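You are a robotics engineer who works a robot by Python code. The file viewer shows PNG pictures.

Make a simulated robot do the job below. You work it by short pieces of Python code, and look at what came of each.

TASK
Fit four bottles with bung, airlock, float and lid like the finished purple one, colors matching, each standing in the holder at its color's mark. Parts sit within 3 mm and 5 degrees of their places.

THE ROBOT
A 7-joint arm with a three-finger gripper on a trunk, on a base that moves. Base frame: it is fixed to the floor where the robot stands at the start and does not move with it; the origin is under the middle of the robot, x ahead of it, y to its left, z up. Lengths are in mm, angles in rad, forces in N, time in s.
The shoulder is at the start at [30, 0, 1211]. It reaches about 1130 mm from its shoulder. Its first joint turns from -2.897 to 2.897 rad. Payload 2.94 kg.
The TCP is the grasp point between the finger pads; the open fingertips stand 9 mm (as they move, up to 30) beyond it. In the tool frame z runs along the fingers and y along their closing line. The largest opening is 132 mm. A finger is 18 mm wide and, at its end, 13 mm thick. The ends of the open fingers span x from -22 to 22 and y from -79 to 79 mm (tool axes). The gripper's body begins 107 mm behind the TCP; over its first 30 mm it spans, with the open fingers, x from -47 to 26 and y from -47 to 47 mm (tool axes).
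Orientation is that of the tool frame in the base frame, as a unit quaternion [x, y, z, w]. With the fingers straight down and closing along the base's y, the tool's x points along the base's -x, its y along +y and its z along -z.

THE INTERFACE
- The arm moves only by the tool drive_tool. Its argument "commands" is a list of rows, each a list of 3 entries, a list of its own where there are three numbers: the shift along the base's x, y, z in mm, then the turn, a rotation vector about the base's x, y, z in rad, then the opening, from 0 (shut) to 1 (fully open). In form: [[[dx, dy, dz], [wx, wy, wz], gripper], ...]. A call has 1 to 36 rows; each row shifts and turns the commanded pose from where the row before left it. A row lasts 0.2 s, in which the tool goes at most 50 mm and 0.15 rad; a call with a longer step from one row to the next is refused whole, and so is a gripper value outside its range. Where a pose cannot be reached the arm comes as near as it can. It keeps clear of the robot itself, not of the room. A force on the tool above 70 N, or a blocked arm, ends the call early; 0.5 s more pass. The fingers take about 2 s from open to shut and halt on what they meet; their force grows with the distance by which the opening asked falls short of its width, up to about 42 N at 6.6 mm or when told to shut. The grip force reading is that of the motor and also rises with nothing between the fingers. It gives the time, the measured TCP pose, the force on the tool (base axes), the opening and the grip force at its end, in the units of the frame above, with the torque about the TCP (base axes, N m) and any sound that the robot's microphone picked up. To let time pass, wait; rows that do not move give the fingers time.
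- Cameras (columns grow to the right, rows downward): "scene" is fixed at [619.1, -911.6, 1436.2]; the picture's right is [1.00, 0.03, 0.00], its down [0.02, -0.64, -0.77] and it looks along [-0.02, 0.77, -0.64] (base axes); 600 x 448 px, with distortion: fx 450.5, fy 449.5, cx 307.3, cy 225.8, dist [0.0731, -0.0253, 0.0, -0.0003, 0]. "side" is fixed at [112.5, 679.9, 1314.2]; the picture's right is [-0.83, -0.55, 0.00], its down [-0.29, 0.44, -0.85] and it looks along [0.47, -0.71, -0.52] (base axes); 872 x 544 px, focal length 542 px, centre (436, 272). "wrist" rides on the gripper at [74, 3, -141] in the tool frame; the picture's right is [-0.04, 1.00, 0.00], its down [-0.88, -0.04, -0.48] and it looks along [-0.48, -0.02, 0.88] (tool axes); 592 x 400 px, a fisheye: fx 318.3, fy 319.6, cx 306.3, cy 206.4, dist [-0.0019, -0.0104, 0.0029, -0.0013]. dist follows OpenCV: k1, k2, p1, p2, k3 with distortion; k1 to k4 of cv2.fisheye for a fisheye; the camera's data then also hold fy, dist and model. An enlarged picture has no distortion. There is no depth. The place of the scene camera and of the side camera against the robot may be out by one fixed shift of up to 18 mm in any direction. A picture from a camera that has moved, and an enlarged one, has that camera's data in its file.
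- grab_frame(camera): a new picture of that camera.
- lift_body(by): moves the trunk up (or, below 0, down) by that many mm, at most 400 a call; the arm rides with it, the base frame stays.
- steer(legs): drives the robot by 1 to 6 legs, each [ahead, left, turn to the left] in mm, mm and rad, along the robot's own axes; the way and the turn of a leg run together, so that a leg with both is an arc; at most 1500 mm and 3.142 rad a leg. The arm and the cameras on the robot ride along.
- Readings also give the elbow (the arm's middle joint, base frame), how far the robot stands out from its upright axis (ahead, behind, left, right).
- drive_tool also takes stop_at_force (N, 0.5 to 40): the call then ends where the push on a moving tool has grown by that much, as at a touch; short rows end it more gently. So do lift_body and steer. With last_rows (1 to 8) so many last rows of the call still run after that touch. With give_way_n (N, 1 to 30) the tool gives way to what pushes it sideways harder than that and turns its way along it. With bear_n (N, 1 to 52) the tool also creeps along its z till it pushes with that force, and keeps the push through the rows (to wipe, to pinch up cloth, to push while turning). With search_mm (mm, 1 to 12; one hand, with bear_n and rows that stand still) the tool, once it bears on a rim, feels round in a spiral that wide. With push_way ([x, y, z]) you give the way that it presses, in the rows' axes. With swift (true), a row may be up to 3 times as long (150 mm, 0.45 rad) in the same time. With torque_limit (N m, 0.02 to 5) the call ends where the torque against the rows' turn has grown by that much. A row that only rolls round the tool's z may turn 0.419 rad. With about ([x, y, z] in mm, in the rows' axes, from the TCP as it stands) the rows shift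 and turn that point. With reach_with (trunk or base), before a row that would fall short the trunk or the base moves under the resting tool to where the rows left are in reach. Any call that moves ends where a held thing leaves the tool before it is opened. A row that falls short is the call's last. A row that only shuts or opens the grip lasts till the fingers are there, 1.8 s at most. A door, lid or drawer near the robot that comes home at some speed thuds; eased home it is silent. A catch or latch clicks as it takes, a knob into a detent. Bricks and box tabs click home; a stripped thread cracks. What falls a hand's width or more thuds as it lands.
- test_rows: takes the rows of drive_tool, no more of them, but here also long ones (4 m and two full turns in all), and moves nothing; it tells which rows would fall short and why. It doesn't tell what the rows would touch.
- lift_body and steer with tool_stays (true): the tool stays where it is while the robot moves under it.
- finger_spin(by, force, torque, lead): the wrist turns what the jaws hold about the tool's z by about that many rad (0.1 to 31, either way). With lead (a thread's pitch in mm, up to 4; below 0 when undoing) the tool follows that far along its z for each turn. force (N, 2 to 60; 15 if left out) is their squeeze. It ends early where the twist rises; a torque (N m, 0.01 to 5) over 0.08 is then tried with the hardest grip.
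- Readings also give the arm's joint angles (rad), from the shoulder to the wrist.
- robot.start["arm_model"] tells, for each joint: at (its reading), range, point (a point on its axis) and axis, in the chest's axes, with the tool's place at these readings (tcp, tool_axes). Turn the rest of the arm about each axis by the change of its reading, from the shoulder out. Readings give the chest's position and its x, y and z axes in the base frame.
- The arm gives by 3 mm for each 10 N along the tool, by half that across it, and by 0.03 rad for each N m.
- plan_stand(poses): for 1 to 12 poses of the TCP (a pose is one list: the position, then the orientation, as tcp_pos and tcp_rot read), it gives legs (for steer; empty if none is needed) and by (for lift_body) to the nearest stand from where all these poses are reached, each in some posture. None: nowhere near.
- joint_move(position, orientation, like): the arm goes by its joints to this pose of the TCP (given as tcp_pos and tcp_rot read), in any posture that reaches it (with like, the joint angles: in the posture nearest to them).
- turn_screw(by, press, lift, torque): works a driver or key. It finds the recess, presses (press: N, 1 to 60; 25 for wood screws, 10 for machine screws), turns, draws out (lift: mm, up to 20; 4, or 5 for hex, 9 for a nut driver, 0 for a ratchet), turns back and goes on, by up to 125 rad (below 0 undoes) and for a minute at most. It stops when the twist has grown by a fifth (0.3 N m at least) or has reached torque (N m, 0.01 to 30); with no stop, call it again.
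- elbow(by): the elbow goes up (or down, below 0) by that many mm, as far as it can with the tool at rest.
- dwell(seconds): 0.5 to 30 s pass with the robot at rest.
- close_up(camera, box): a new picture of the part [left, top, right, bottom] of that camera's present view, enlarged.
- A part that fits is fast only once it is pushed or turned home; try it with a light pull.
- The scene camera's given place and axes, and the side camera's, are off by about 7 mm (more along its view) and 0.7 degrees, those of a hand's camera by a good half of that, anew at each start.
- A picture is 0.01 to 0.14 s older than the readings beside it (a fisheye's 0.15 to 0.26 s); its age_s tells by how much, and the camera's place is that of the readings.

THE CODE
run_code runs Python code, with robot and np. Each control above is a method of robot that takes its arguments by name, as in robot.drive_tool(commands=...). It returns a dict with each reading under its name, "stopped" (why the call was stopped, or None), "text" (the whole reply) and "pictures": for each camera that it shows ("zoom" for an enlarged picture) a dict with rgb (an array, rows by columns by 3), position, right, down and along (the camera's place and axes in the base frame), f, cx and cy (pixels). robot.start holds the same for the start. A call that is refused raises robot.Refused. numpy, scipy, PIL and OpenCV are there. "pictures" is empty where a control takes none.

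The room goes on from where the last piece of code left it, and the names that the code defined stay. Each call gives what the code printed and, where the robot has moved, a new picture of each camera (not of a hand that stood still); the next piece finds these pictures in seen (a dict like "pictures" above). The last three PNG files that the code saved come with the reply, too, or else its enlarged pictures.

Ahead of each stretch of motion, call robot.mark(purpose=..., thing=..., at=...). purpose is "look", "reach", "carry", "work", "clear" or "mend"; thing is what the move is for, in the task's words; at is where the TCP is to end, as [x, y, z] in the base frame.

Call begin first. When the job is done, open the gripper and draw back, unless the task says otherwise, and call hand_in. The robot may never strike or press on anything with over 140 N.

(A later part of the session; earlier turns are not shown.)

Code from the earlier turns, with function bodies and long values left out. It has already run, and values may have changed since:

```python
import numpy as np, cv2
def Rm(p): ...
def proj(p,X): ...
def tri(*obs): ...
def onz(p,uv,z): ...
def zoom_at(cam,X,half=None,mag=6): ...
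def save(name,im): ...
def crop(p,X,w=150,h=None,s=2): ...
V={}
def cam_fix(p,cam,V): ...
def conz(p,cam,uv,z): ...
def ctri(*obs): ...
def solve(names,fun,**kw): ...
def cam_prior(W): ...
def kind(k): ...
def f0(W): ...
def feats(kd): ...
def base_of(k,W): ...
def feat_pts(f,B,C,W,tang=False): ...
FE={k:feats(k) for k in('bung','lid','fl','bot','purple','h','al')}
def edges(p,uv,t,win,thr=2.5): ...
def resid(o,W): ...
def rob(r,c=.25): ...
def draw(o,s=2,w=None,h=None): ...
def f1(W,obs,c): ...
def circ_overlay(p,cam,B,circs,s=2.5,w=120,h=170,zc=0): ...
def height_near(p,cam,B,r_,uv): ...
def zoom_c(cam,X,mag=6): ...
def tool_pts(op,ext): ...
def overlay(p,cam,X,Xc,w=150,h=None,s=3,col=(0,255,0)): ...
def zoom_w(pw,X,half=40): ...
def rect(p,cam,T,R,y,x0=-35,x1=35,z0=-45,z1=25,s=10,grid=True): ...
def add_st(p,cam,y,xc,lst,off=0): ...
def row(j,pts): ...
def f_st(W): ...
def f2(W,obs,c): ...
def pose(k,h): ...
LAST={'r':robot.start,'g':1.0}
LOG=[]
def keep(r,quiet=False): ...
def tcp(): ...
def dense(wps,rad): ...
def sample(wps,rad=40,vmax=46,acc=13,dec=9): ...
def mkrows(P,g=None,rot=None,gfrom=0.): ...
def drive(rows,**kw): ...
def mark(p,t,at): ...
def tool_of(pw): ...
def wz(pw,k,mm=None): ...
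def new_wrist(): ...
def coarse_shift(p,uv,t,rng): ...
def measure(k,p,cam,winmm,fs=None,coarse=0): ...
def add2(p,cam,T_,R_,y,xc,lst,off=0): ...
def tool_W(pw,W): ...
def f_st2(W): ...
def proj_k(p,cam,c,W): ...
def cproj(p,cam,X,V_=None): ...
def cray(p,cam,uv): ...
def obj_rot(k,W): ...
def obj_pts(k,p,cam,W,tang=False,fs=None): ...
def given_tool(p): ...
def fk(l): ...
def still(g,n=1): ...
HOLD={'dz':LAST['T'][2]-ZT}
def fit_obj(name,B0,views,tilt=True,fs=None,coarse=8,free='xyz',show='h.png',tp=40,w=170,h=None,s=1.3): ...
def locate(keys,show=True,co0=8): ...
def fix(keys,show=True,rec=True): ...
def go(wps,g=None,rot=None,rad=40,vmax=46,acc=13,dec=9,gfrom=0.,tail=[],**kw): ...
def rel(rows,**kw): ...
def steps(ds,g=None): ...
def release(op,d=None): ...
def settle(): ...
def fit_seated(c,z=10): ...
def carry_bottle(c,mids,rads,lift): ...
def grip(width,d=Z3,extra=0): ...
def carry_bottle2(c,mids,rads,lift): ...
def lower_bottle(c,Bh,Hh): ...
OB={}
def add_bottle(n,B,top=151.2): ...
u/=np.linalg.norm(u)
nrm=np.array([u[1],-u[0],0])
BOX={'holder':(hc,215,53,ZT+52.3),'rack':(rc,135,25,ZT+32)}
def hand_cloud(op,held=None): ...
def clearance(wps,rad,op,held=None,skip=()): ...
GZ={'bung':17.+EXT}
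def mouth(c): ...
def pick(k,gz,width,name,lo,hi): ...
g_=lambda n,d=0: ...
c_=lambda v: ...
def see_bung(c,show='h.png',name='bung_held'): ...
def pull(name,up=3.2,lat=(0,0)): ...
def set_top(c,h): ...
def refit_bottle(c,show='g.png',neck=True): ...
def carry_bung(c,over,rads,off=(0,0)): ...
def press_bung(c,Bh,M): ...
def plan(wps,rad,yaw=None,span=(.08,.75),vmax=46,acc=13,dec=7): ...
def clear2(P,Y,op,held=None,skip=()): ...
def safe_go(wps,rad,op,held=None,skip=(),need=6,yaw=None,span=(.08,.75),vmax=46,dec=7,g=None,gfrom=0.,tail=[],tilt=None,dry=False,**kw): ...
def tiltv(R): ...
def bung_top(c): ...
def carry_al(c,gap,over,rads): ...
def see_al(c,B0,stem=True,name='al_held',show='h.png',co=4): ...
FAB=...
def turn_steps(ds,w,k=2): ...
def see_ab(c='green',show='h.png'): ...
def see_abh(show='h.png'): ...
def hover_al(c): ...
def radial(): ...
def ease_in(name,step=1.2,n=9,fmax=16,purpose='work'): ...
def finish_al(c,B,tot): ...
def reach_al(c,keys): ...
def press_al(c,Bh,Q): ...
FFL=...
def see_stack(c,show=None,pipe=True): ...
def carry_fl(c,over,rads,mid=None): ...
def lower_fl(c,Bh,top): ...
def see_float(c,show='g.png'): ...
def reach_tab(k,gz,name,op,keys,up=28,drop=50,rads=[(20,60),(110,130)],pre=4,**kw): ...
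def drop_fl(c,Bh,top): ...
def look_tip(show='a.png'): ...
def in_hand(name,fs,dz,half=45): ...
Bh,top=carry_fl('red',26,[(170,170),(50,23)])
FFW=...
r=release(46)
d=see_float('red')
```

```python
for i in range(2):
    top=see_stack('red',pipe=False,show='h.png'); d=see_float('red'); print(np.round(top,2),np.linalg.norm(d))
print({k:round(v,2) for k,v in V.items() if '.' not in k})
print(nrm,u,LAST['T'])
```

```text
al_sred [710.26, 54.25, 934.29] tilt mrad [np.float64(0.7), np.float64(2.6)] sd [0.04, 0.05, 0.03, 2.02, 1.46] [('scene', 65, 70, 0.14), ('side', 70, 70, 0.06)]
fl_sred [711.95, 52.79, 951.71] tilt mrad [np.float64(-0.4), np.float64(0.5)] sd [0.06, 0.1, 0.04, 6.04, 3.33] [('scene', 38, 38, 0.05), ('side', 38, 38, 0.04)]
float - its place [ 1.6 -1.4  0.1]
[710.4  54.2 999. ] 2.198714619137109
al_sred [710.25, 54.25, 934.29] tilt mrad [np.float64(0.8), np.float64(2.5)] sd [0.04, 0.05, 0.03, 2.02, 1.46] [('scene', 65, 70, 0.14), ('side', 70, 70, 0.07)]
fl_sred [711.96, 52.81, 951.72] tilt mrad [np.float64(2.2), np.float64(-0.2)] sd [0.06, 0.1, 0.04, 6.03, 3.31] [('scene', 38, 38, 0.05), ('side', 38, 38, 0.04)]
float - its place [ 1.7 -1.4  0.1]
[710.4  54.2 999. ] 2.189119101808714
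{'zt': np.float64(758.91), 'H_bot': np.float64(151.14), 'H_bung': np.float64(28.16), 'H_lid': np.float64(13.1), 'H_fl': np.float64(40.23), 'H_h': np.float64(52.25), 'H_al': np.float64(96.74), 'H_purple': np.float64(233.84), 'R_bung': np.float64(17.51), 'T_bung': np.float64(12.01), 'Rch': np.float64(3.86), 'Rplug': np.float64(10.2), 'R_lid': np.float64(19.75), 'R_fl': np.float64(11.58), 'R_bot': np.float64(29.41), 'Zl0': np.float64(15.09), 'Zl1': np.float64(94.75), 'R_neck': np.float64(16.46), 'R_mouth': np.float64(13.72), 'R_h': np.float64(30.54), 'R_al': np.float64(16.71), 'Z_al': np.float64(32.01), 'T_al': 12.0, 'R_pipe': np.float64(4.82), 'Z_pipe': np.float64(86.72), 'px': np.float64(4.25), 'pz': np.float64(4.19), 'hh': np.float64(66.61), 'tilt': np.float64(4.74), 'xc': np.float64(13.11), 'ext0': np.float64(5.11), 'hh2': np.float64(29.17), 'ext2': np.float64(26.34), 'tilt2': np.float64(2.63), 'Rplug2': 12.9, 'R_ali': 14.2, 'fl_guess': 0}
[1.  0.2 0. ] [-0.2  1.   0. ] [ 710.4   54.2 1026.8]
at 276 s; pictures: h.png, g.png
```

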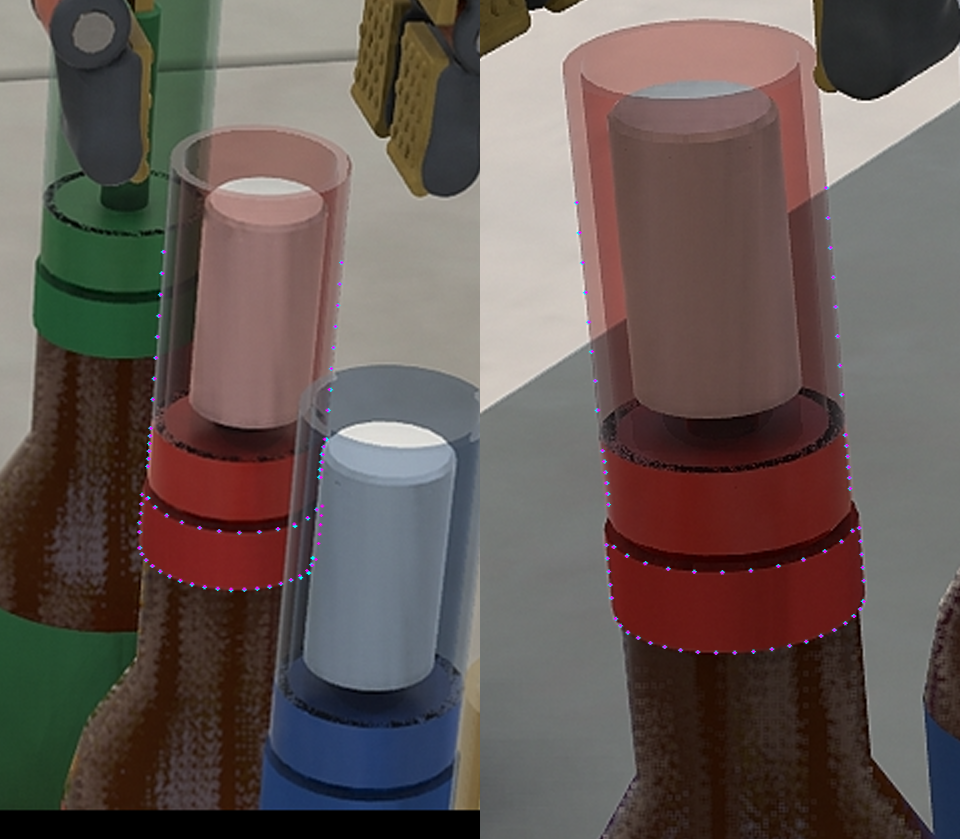

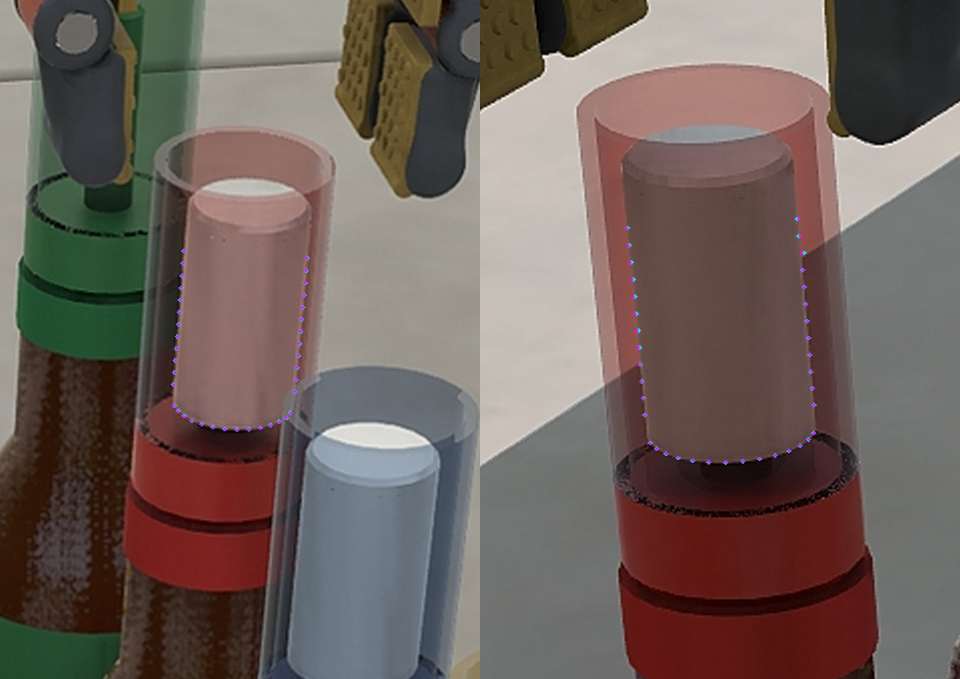

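```python
print(base_of('fl1',V))
reach_tab('fl1',GZ['fl'],'float',46,['fl1','lid_blue','lid_yellow'],need=2,up=34,drop=40,rads=[(22,60),(150,150)])
```

```text
[404.2 394.3 758.9]
rows 19 clearance [('Bred', 5.5), ('fl1', 11.4), ('Bgreen', 25.6), ('Bblue', 65.0)]
t 280.5 tcp [405.6, 387.3, 826.4] [0.637, 0.77, 0.002, -0.002] F [0.4, -0.2, 0.3] M [0.01, -0.02, 0.02] op 45.5 gf 0.1 stopped None [("joints allow a turn about the tool's z of", [0.524, -5.411])]
hand [403.85, 393.54, 822.78] tilt [ 3.9 -0.6 -0.9] | true-read [-1.85, 6.14, -4.02] sd [0.18, 0.15, 0.3] [('fl1', 37, 0.04), ('lid_blue', 41, 0.05), ('lid_yellow', 26, 0.07)]
   true - expected [-0.35, -0.78, 0.34]
[ 0.3  0.8 -0.3]
at 281 s; pictures: scene, wrist, side, w.png
```

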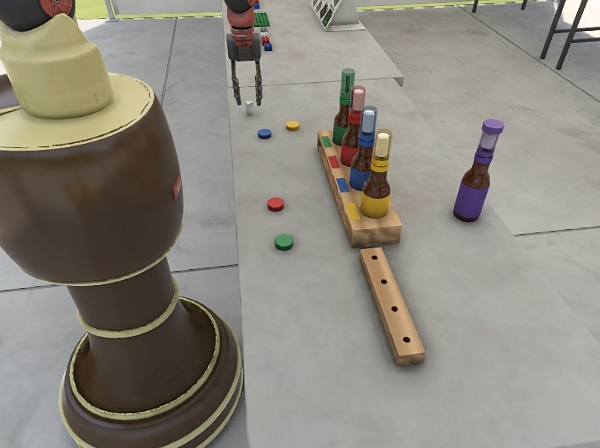

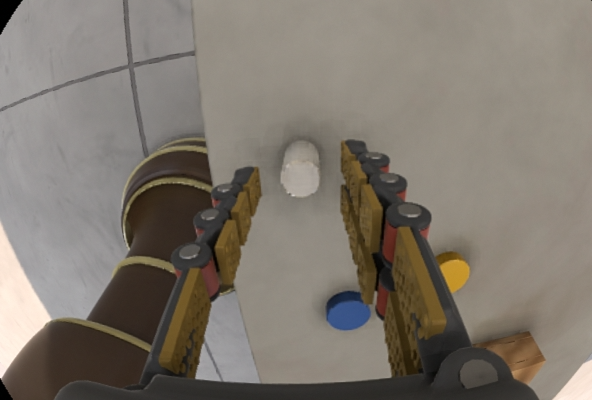

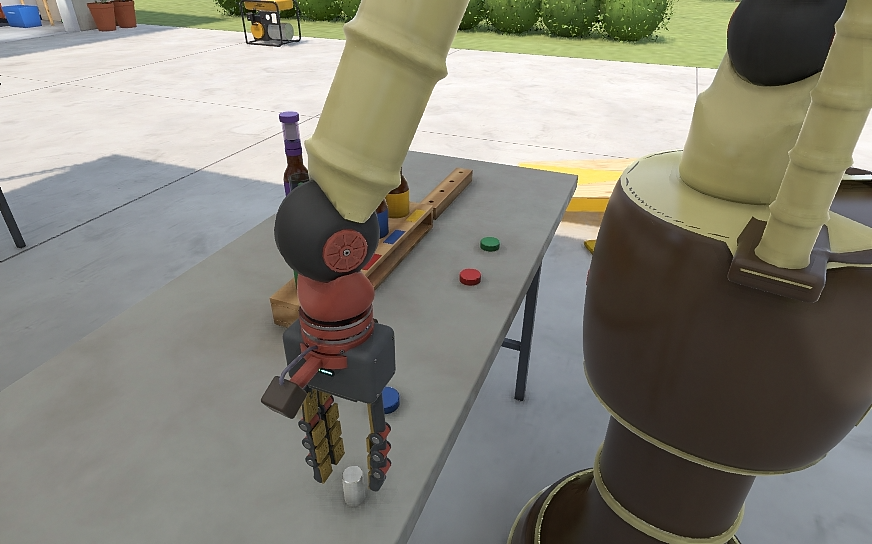

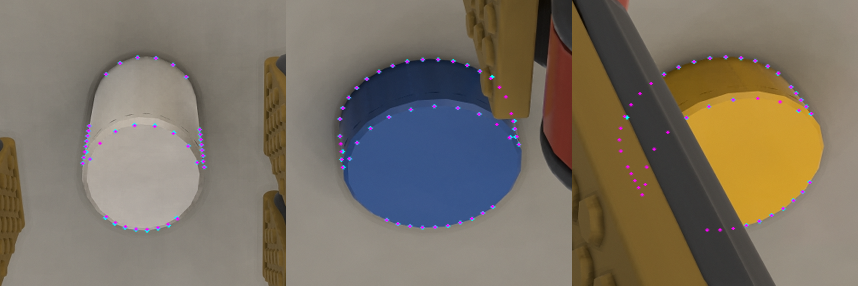

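```python
r=pick('fl1',GZ['fl'],19.5,'float',19,24)
Bh,top=carry_fl('green',24,[(170,170),(55,21)])
```

```text
t 282.8 tcp [405.9, 387.5, 822.7] [0.638, 0.77, 0.0, -0.002] F [-0.8, 0.0, -0.4] M [-0.03, 0.0, 0.02] op 21.9 gf 7.9 stopped None [('mean force', [-0.14, -0.15, 0.11]), ("joints allow a turn about the tool's z of", [0.524, -5.411])]
al_sgreen [691.47, 153.83, 934.27] tilt mrad [np.float64(-0.6), np.float64(0.8)] sd [0.04, 0.14, 0.04, 3.0, 1.2] [('scene', 95, 100, 0.09), ('side', 15, 100, 0.06)]
rows 18 clearance [('Bgreen', 4.5), ('Bred', 73.0), ('lid_blue', 103.6), ('lid_yellow', 111.4)]
t 287.1 tcp [690.5, 145.9, 1066.2] [0.638, 0.77, 0.001, -0.001] F [-0.1, -0.1, 0.1] M [-0.01, 0.0, -0.01] op 21.9 gf 7.8 stopped None [('mean force', [-0.03, -0.06, -0.44]), ("joints allow a turn about the tool's z of", [1.047, -4.712])]
fl_held [692.22, 153.2, 1004.27] tilt mrad [np.float64(7.0), np.float64(0.5)] sd [0.07, 0.09, 0.03, 5.08, 4.43] [('scene', 41, 44, 0.08), ('side', 42, 44, 0.04)]
float - rim [ 0.7 -0.7  5.3]
at 287 s; pictures: scene, wrist, side, h.png
```

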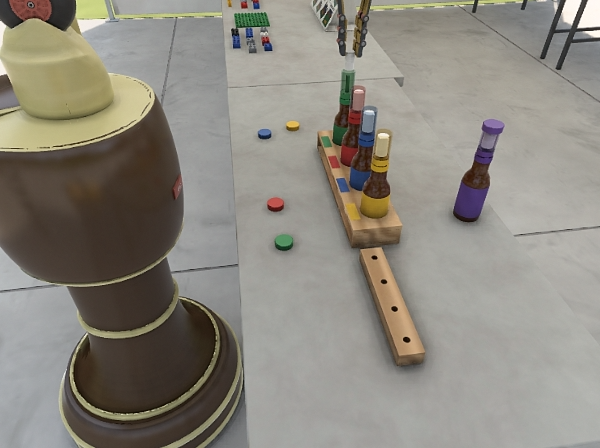

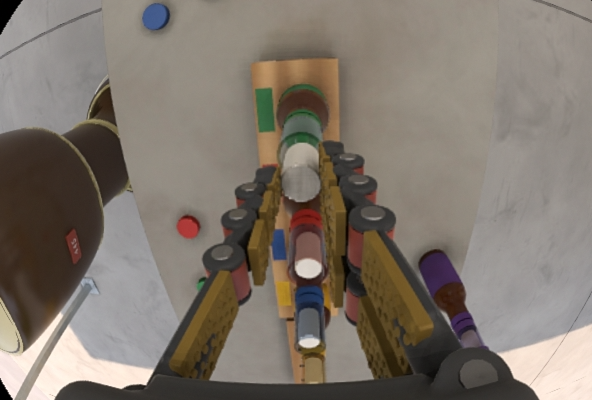

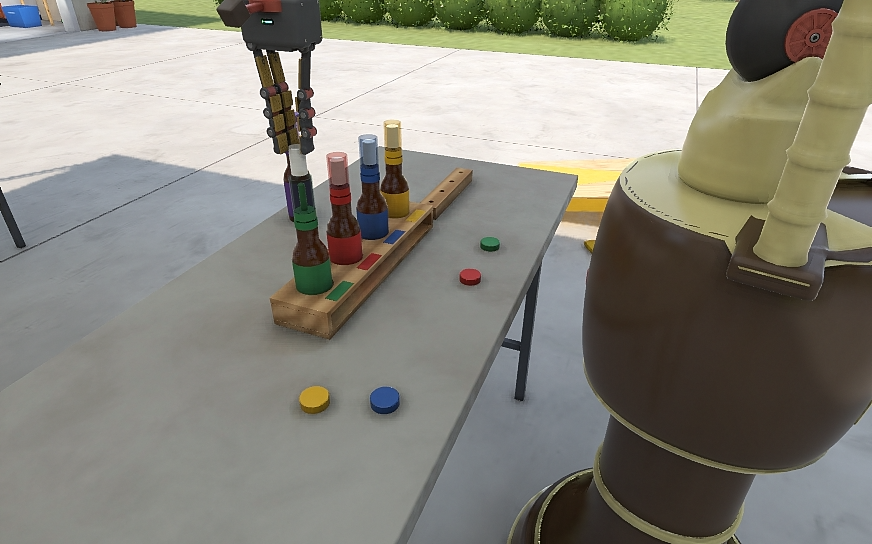

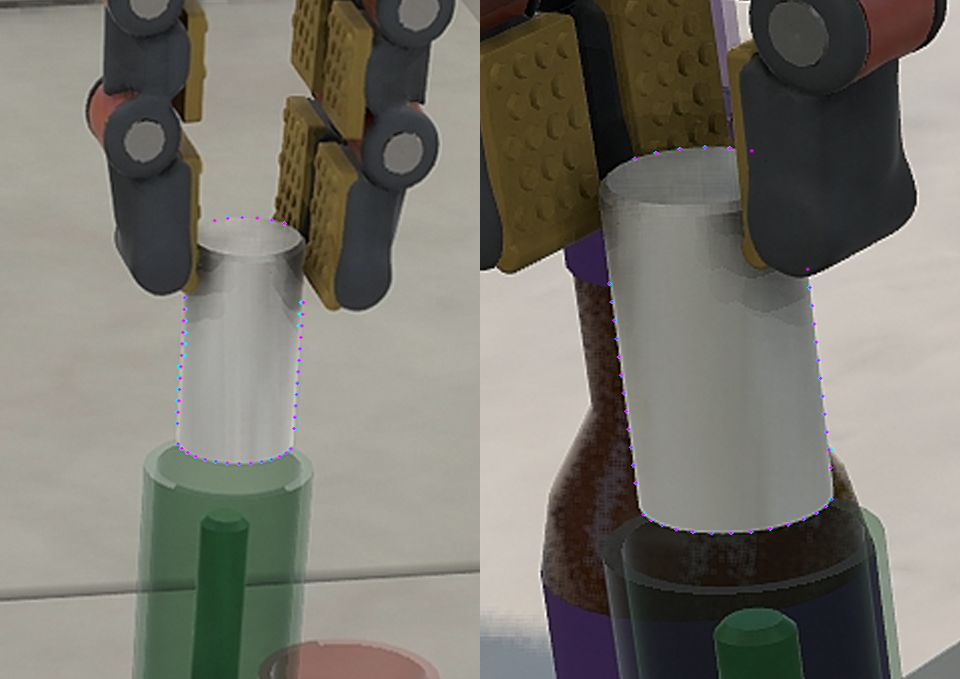

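```python
top=see_stack('green',show='g.png'); print(np.round(top,2),np.round(Bh-top,2))
assert np.linalg.norm((Bh-top)[:2])<2.5
r,B=lower_fl('green',Bh,top)
```

```text
al_sgreen [691.47, 153.71, 934.32] tilt mrad [np.float64(-1.2), np.float64(1.1)] sd [0.03, 0.04, 0.02, 1.68, 1.15] [('scene', 95, 100, 0.1), ('side', 100, 100, 0.1)]
[691.5 153.8 999. ] [ 0.7 -0.6  5.2]
t 289.5 tcp [688.7, 150.1, 1027.9] [0.638, 0.77, 0.0, -0.002] F [-0.9, 0.4, -0.1] M [0.0, -0.02, 0.0] op 21.9 gf 7.6 stopped None [("joints allow a turn about the tool's z of", [1.047, -4.712])]
fl_held [690.45, 154.99, 966.64] tilt mrad [np.float64(9.4), np.float64(-0.3)] sd [0.06, 0.09, 0.03, 4.84, 3.92] [('scene', 43, 44, 0.1), ('side', 42, 44, 0.04)]
float - rim [ -1.1   1.2 -32.4]
at 290 s; pictures: scene, wrist, side, g.png, h.png
```

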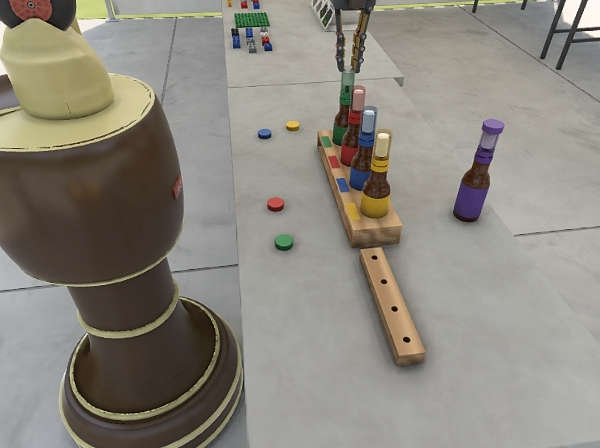

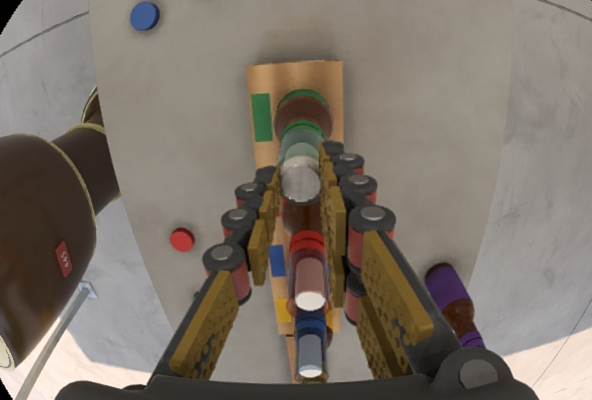

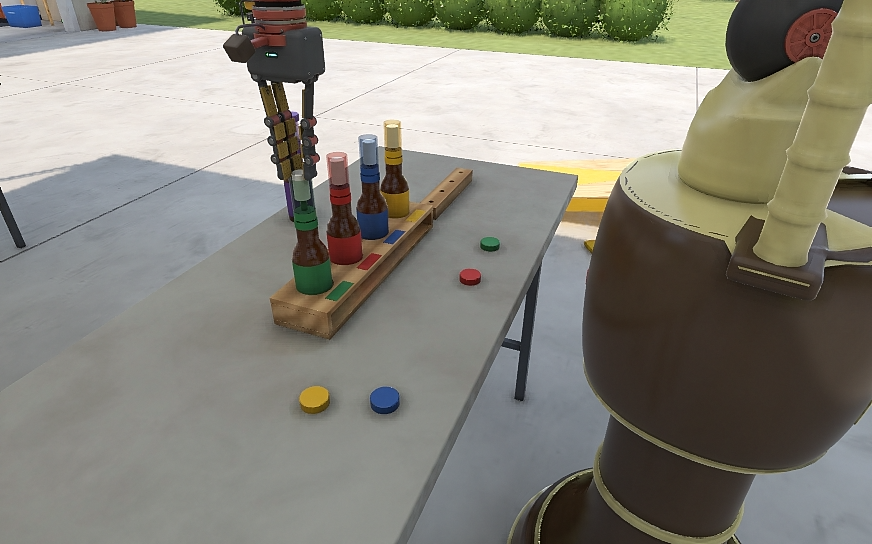

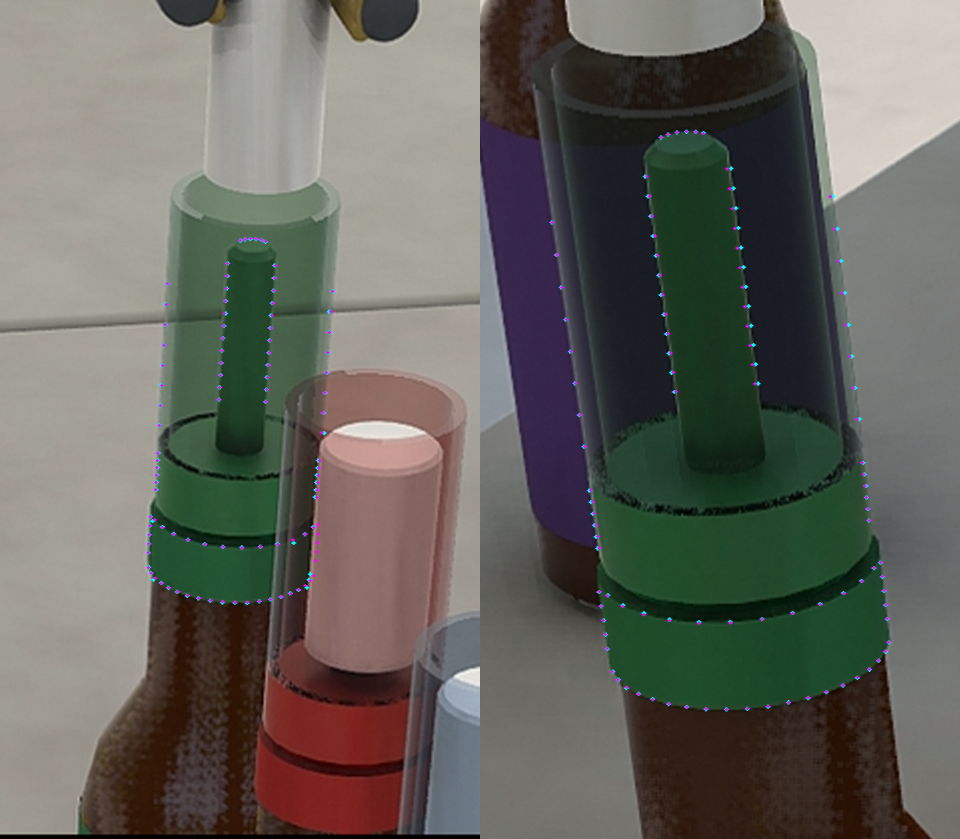

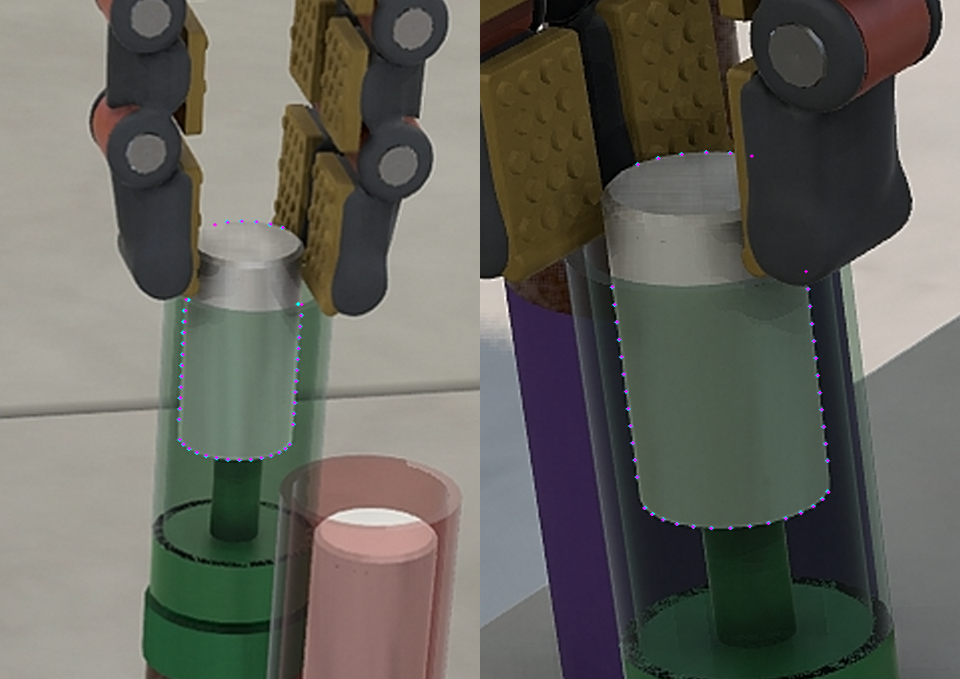

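```python
for c in ('yellow','blue','red'):
    print(c,np.round(base_of('fl_s'+c,V)-base_of('al_s'+c,V),2))
import types
small={k:np.round(v,2).tolist() for k,v in globals().items() if isinstance(v,np.ndarray) and v.size in(2,3) and v.dtype.kind=='f'}
print(small)
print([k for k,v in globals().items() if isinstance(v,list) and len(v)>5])
```

```text
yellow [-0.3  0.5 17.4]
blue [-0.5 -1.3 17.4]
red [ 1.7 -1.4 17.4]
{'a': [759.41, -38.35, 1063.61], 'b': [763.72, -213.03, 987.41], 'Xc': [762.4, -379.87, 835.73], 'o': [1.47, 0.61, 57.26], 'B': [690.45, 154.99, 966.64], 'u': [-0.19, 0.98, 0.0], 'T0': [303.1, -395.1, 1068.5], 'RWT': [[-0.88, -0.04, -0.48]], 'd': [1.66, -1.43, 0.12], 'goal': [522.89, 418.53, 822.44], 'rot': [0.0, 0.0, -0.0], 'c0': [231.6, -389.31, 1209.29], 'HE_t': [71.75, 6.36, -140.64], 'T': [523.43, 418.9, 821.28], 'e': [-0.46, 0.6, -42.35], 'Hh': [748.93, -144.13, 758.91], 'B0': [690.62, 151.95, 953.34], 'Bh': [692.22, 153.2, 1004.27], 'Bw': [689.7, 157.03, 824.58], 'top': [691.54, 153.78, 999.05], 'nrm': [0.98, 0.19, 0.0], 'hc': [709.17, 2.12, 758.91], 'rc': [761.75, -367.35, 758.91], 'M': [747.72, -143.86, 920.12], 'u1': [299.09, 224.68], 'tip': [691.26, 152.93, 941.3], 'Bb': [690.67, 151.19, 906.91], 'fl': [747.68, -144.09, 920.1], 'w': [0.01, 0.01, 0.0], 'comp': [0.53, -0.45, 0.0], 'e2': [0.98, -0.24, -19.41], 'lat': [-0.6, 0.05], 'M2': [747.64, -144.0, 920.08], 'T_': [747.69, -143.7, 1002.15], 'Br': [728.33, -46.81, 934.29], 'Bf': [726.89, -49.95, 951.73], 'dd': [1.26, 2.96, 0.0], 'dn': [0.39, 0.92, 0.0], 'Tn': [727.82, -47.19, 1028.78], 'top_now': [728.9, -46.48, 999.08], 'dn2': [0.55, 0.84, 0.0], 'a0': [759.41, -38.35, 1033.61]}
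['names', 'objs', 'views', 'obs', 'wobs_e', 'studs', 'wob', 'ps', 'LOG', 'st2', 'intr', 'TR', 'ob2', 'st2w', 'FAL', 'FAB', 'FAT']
at 290 s; pictures: none, as the robot has not moved
```

```python
mark('clear','float',LAST['T']+[0,0,25])
r=release(46,[0.8,-0.2,0])
d=see_float('green'); print(np.linalg.norm(d))
```

```text
t 290.6 tcp [690.8, 149.4, 1028.1] [0.638, 0.77, 0.0, -0.002] F [-0.3, 0.5, -0.8] M [0.01, -0.01, 0.04] op 45.2 gf 0.0 stopped None [("joints allow a turn about the tool's z of", [1.047, -4.712])]
fl_sgreen [689.82, 152.97, 951.73] tilt mrad [np.float64(-2.9), np.float64(-2.7)] sd [0.07, 0.1, 0.04, 5.41, 3.78] [('scene', 38, 38, 0.09), ('side', 38, 38, 0.07)]
float - its place [-1.7 -0.8  0.1]
1.835046085507839
at 291 s; pictures: scene, wrist, side, g.png
```

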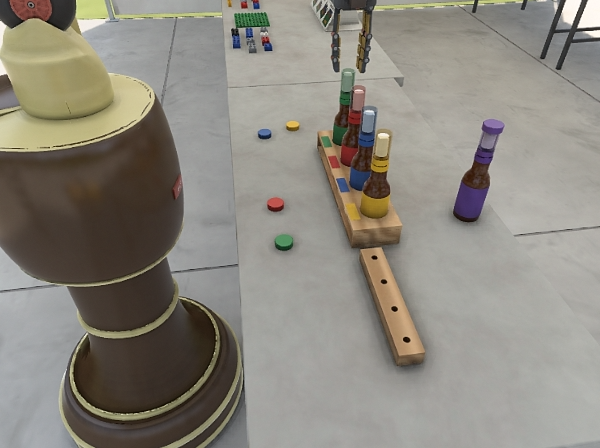

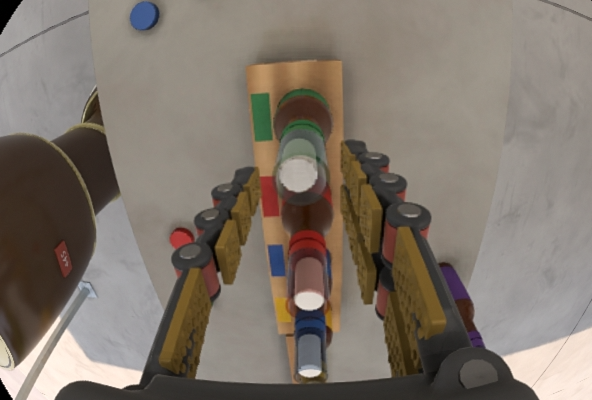

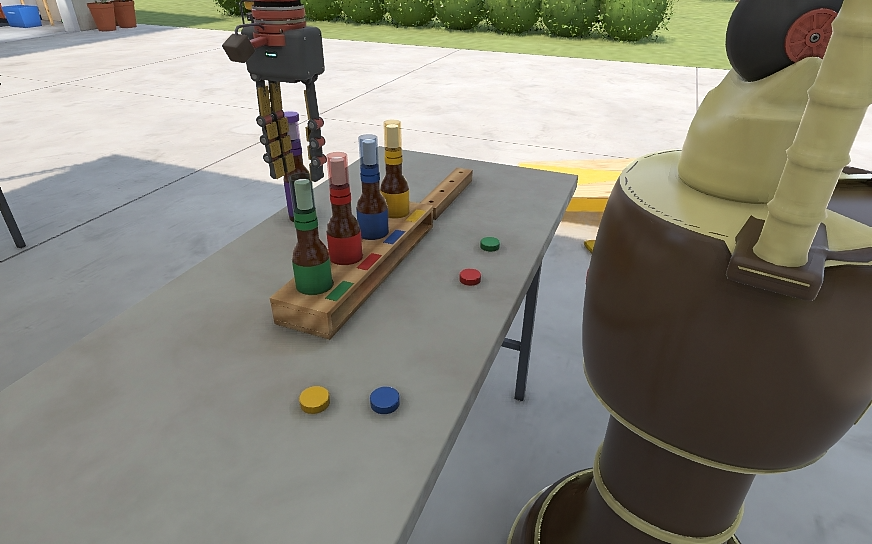

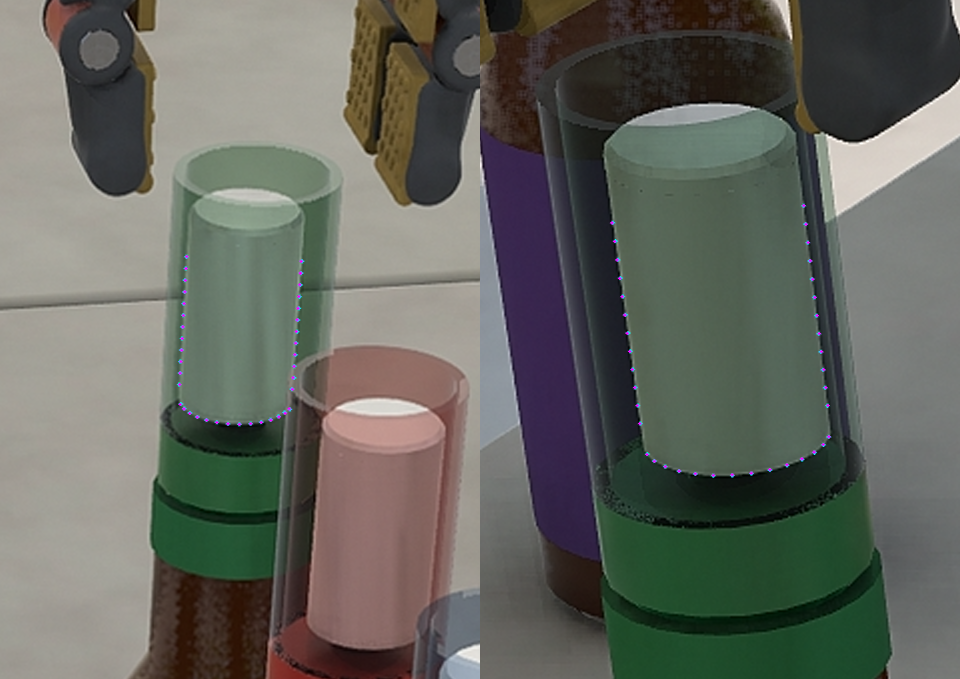

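```python
print({k:[np.round(t,1).tolist() for t in v] for k,v in OB.items()})
print(BOX)
def showfs(fs):
    for f in fs: print([ (round(float(x(V)),2) if callable(x) else ([round(float(y(V)),2) if callable(y) else y for y in x] if isinstance(x,tuple) else x)) for x in f])
showfs(FE['lid']); print(); showfs(FAB); print(); showfs(FFL)
for c in ('green','red','blue','yellow'): print(c,base_of('lid_'+c,V))
```

```text
{'Bgreen': [[691.0, 152.6, 29.5, 874.0], [691.0, 152.6, 24.0, 889.0], [691.0, 152.6, 17.5, 999.5]], 'Bred': [[710.3, 53.7, 29.5, 874.0], [710.3, 53.7, 24.0, 889.0], [710.3, 53.7, 17.5, 998.9]], 'Bblue': [[729.6, -45.2, 29.5, 874.0], [729.6, -45.2, 24.0, 889.0], [729.6, -45.2, 17.5, 998.9]], 'Byellow': [[748.9, -144.1, 29.5, 874.0], [748.9, -144.1, 24.0, 889.0], [748.9, -144.1, 17.5, 998.9]], 'purple': [[970.0, -89.4, 29.5, 863.9], [970.0, -89.4, 24.0, 878.9], [970.0, -89.4, 20.0, 992.9]], 'lid_yellow': [[544.3, 312.5, 19.7, 772.0]], 'lid_blue': [[465.0, 260.4, 19.7, 772.0]], 'lid_red': [[526.5, -75.2, 19.7, 772.0]], 'lid_green': [[556.3, -207.3, 19.7, 772.0]]}
{'holder': (array([709.2,   2.1, 758.9]), 215, 53, np.float64(811.2090460545685)), 'rack': (array([ 761.7, -367.4,  758.9]), 130, 23, np.float64(790.9090460545685))}
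['arc', 18.75, 13.1, 140, 220, 10]
['arc', 18.75, 13.1, -70, 70, 10]
['arc', 19.75, 0.0, -75, 75, 16]
['side', 19.75, [2.0, 11.1], 0, 0, 5]

['side', 16.71, [2.0, 10.0], 0, 0, 6]
['side', 4.82, [22.0, 50.71], 0, 0, 12]
['arc', 3.32, 54.71, 130, 230, 6]
['arc', 17.51, -14.01, -80, 80, 20]
['side', 17.51, [-12.0, -4.0], 0, 0, 5]
['arc', 17.51, -2.0, -70, 70, 12]

['side', 11.58, [3.0, 28.0], 0, 0, 12]
['arc', 11.58, 0.0, -75, 75, 14]
['arc', 10.58, 40.23, 140, 220, 6]
green [ 556.3 -207.3  758.9]
red [526.5 -75.2 758.9]
blue [465.  260.4 758.9]
yellow [544.3 312.5 758.9]
at 291 s; pictures: none, as the robot has not moved
```

```python
GZ['lid']=29.8
reach_tab('lid_yellow',GZ['lid'],'yellow lid',60,['lid_yellow','lid_blue'],need=2,up=30,drop=30,rads=[(20,50),(110,130)],g=60/132,pre=5)
```

```text
rows 15 clearance [('lid_yellow', 10.3), ('Bgreen', 11.1), ('lid_blue', 32.4), ('Bred', 68.0)]
t 294.1 tcp [544.4, 304.1, 796.1] [0.638, 0.77, 0.002, -0.002] F [0.0, 0.2, 0.4] M [-0.03, 0.03, -0.03] op 60.6 gf 0.1 stopped None [("joints allow a turn about the tool's z of", [0.698, -5.061])]
hand [543.01, 310.35, 792.02] tilt [4.3 6.  0.2] | true-read [-1.49, 6.15, -4.18] sd [0.48, 0.48, 0.38] [('lid_yellow', 44, 0.06), ('lid_blue', 24, 0.1)]
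   true - expected [-1.25, -2.18, -1.69]
[1.2 2.2 1.7]
at 295 s; pictures: scene, wrist, side, w.png
```

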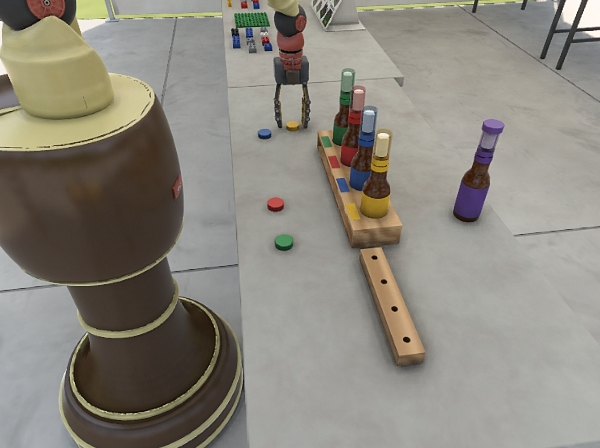

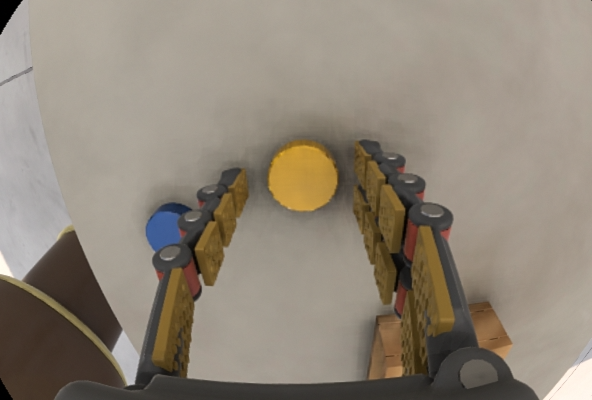

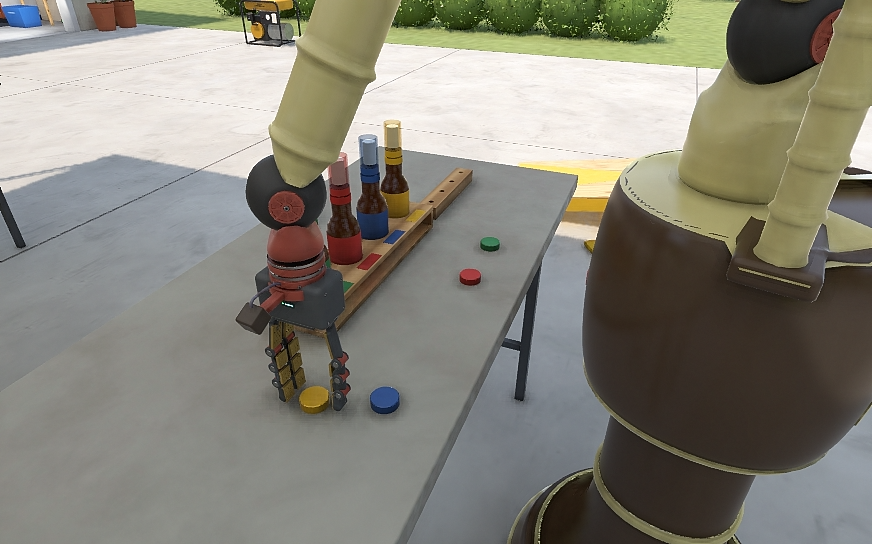

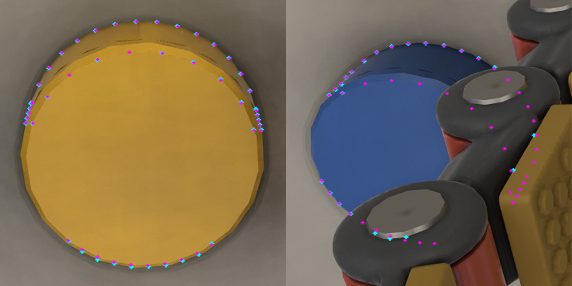

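```python
r=pick('lid_yellow',GZ['lid'],35.3,'yellow lid',35,41)
B0=base_of('lid_yellow',V)
z1=zoom_c('scene',B0+[0,0,10]); z2=zoom_c('side',B0+[0,0,10])
```

```text
t 296.7 tcp [544.6, 308.4, 794.7] [0.638, 0.77, 0.0, -0.002] F [0.1, -0.4, -0.3] M [0.0, -0.03, -0.01] op 39.3 gf 20.0 stopped None [('mean force', [0.25, 0.1, 0.33]), ("joints allow a turn about the tool's z of", [0.698, -5.061])]
at 297 s; pictures: scene, wrist, side, 712_zoom.png, 713_zoom.png
```

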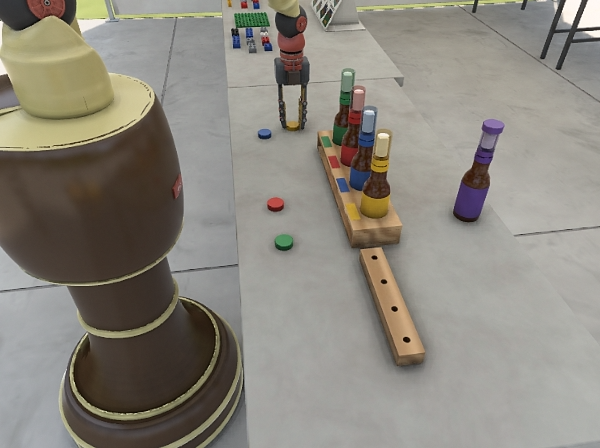

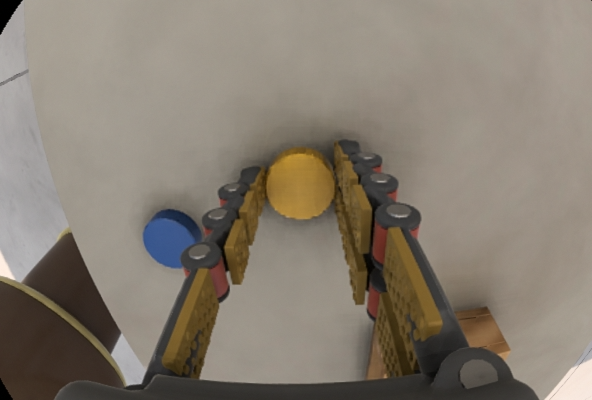

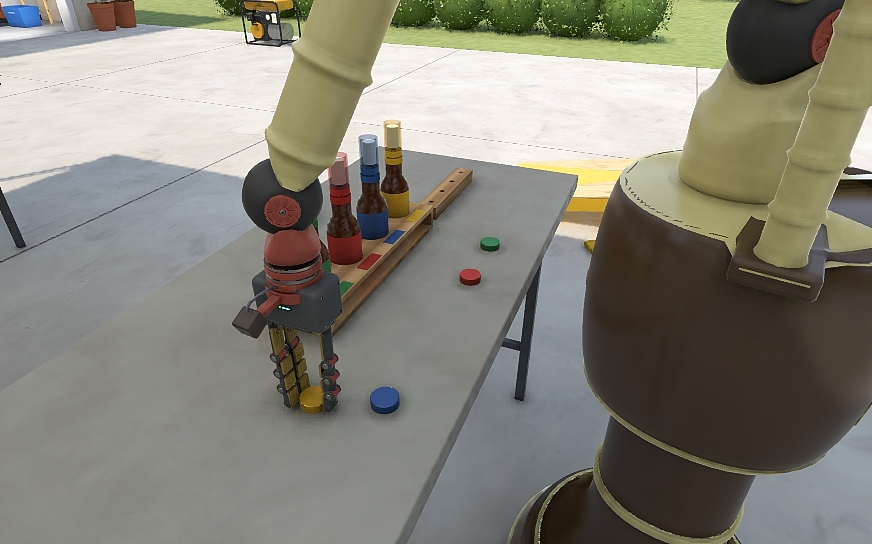

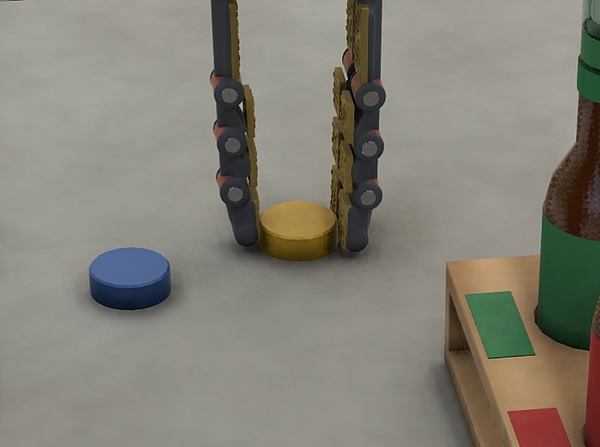

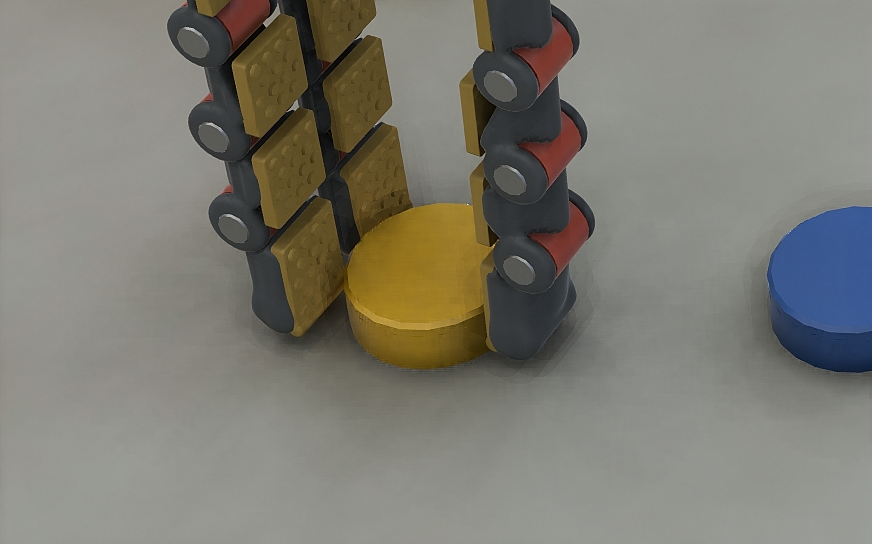

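```python
for i,l in enumerate(LOG):
    if l.get('heard'):
        for j in range(max(0,i-2),min(len(LOG),i+3)):
            m=LOG[j]; print('  ' if j!=i else '>>',m['t'],m['tcp_pos'],'F',m['ft_force'],'op',m['opening'],'gf',m['gripper_force'],m.get('heard'),m['stopped'],m.get('mean force'))
        print()
```

```text
67.5 [669.0, -274.3, 806.1] F [-0.3, 1.0, -1.2] op 33.2 gf 40.5 None None [-0.04, 0.14, 0.05]
   72.4 [690.4, 149.3, 972.3] F [0.6, 0.0, -0.7] op 33.2 gf 40.2 None None [0.16, -0.08, -0.17]
>> 75.7 [693.7, 147.3, 949.3] F [-1.5, 0.7, 2.4] op 33.2 gf 40.2 snap stopped in row 13: the force on the tool changed by as much as was asked; the commanded pose now lies on the row's line, as far along as the tool got None
   76.5 [691.8, 146.0, 951.6] F [-0.6, 0.3, -2.7] op 33.2 gf 39.5 None None [0.23, 0.01, -2.78]
   77.6 [690.9, 145.9, 950.3] F [0.6, 0.9, -0.1] op 56.0 gf 0.0 None None None

   83.3 [695.3, 311.8, 806.8] F [0.6, -1.1, 0.8] op 32.9 gf 40.1 None None [-0.19, -0.19, -0.05]
   87.0 [711.5, 50.1, 972.1] F [-0.3, 0.4, -0.7] op 32.9 gf 40.4 None None [-0.23, -0.02, 0.05]
>> 90.2 [711.0, 49.2, 950.5] F [-0.6, -0.6, 3.2] op 32.9 gf 39.7 snap stopped in row 14: the force on the tool changed by as much as was asked; the commanded pose now lies on the row's line, as far along as the tool got None
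   91.1 [710.2, 48.1, 953.3] F [-0.5, -0.8, -2.5] op 32.9 gf 39.9 None None [0.06, 0.13, -2.77]
   92.2 [710.4, 49.4, 951.6] F [-0.6, -0.6, -0.2] op 56.0 gf 0.0 None None None

   98.0 [480.6, 119.3, 805.3] F [0.0, 0.0, -0.5] op 34.0 gf 40.4 None None [0.13, -0.2, 0.16]
   102.1 [746.6, -149.6, 970.4] F [0.3, -0.1, -0.9] op 33.6 gf 40.6 None None [-0.1, -0.04, -0.06]
>> 105.3 [747.8, -148.3, 949.5] F [0.0, -0.7, 1.5] op 33.6 gf 39.6 snap stopped in row 13: the force on the tool changed by as much as was asked; the commanded pose now lies on the row's line, as far along as the tool got None
   106.1 [747.7, -147.5, 951.5] F [0.6, 1.2, -3.2] op 33.6 gf 39.4 None None [-0.19, 0.01, -2.6]
   107.2 [746.9, -148.8, 951.0] F [0.2, -0.8, 0.0] op 56.6 gf 0.1 None None None

   114.7 [763.3, -533.4, 805.6] F [0.5, -0.6, 1.1] op 33.2 gf 39.7 None None [-0.37, -0.01, 0.4]
   120.1 [729.1, -49.7, 972.3] F [0.1, 0.0, -1.0] op 33.2 gf 40.2 None None [0.19, -0.16, -0.37]
>> 123.3 [726.6, -48.9, 951.2] F [0.6, 0.7, 1.7] op 33.2 gf 39.9 snap stopped in row 14: the force on the tool changed by as much as was asked; the commanded pose now lies on the row's line, as far along as the tool got None
   124.2 [727.2, -49.2, 951.8] F [-0.3, 0.0, -3.0] op 33.2 gf 40.1 None None [-0.1, 0.01, -2.89]
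   125.3 [728.3, -49.3, 950.8] F [-0.4, 0.3, -0.1] op 55.8 gf 0.1 None None None

   132.6 [778.1, -465.1, 862.2] F [-1.4, -0.2, 1.4] op 31.5 gf 40.8 None None [-0.02, -0.03, -0.05]
   138.4 [691.2, 146.5, 1034.4] F [0.5, -0.6, -1.0] op 31.5 gf 40.9 None None [0.05, 0.1, -0.23]
>> 142.2 [690.4, 146.9, 1004.4] F [-1.4, 0.1, 4.0] op 31.5 gf 40.5 snap, pop stopped in row 17: the force on the tool changed by as much as was asked; the commanded pose now lies on the row's line, as far along as the tool got None
   143.1 [689.9, 147.1, 1008.1] F [-0.7, 0.6, -0.4] op 31.5 gf 40.4 None None [0.27, 0.52, -0.55]
   144.6 [688.8, 146.7, 1023.9] F [1.2, -1.2, -0.2] op 31.5 gf 40.9 None None [0.39, -0.03, -0.05]

   161.3 [691.5, 145.2, 990.7] F [-1.1, -0.1, -0.8] op 32.9 gf 40.4 None None [0.15, -0.08, -0.41]
   163.2 [691.3, 144.6, 950.7] F [-0.6, 0.7, 1.3] op 32.9 gf 40.5 None None None
>> 163.6 [691.4, 144.7, 950.3] F [-0.8, 1.0, 3.4] op 32.9 gf 39.5 snap None None
   164.2 [690.9, 145.1, 951.0] F [-1.7, 1.3, 6.8] op 32.9 gf 40.4 None None [-1.02, 0.72, 5.49]
   165.3 [690.2, 146.7, 950.6] F [-0.4, 0.3, -3.1] op 32.9 gf 40.4 None None [0.07, -0.08, -3.17]

   174.4 [766.0, -400.9, 862.3] F [-0.7, -0.4, -0.2] op 31.6 gf 40.6 None None [-0.1, 0.02, -0.15]
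   179.5 [709.6, 50.0, 1033.0] F [0.0, 0.2, -0.8] op 31.6 gf 40.8 None None [-0.39, -0.03, -0.37]
>> 181.7 [708.9, 50.9, 1005.5] F [0.3, -0.9, 3.0] op 31.6 gf 40.7 snap None None
   182.6 [709.4, 48.6, 1006.3] F [0.3, -0.3, -3.0] op 31.6 gf 40.7 None None [-0.08, -0.15, -3.4]
   183.7 [710.4, 49.6, 1004.3] F [0.0, -0.1, 0.0] op 56.1 gf 0.1 None None None

   190.9 [753.8, -337.1, 861.3] F [0.2, -0.2, -0.2] op 31.5 gf 40.7 None None [0.02, -0.18, -0.14]
   195.3 [728.4, -49.9, 1031.4] F [0.1, -0.6, 0.3] op 31.5 gf 40.1 None None [0.15, 0.08, -0.26]
>> 198.1 [728.6, -48.3, 1004.2] F [-0.4, -0.6, 0.5] op 31.5 gf 40.0 snap stopped in row 10: the force on the tool changed by as much as was asked; the commanded pose now lies on the row's line, as far along as the tool got None
   199.0 [728.1, -50.6, 1006.0] F [-0.1, 1.2, -2.1] op 31.5 gf 40.5 None None [0.1, 0.25, -2.97]
   200.1 [728.2, -50.4, 1004.5] F [0.1, -1.0, 0.4] op 55.9 gf 0.1 None None None

   210.3 [745.8, -147.0, 1032.9] F [0.1, -0.5, -0.6] op 31.5 gf 40.4 None None [-0.24, 0.11, -0.35]
   212.7 [745.8, -147.7, 1005.9] F [1.0, 0.6, 3.0] op 31.5 gf 40.6 None None None
>> 213.2 [745.5, -146.6, 1004.3] F [-0.8, 0.2, 3.6] op 31.5 gf 40.6 snap, pop None None
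   214.0 [745.9, -147.7, 1008.1] F [-0.6, -1.2, 0.3] op 31.5 gf 40.5 None None [0.36, 0.24, -0.03]
   215.3 [747.4, -147.8, 1047.1] F [0.2, 0.3, 0.4] op 31.5 gf 40.7 None None [-0.28, -0.01, -0.78]

   220.9 [744.7, -146.1, 951.5] F [-0.4, -0.5, 0.8] op 52.0 gf 0.0 None None [-0.12, -0.2, -0.49]
   221.4 [744.8, -146.1, 951.6] F [0.5, 0.6, -0.1] op 52.0 gf 0.1 None None [0.11, 0.1, -0.28]
>> 223.2 [747.2, -146.3, 949.5] F [-1.1, 0.4, -0.2] op 33.5 gf 40.0 snap None [-0.46, -0.14, -0.02]
   224.1 [746.5, -146.3, 951.8] F [0.1, 1.4, -3.7] op 33.5 gf 40.2 None None [0.24, -0.04, -3.13]
   225.6 [747.1, -147.2, 949.7] F [0.1, -0.7, -0.1] op 56.4 gf 0.2 None None None
at 297 s; pictures: none, as the robot has not moved
```

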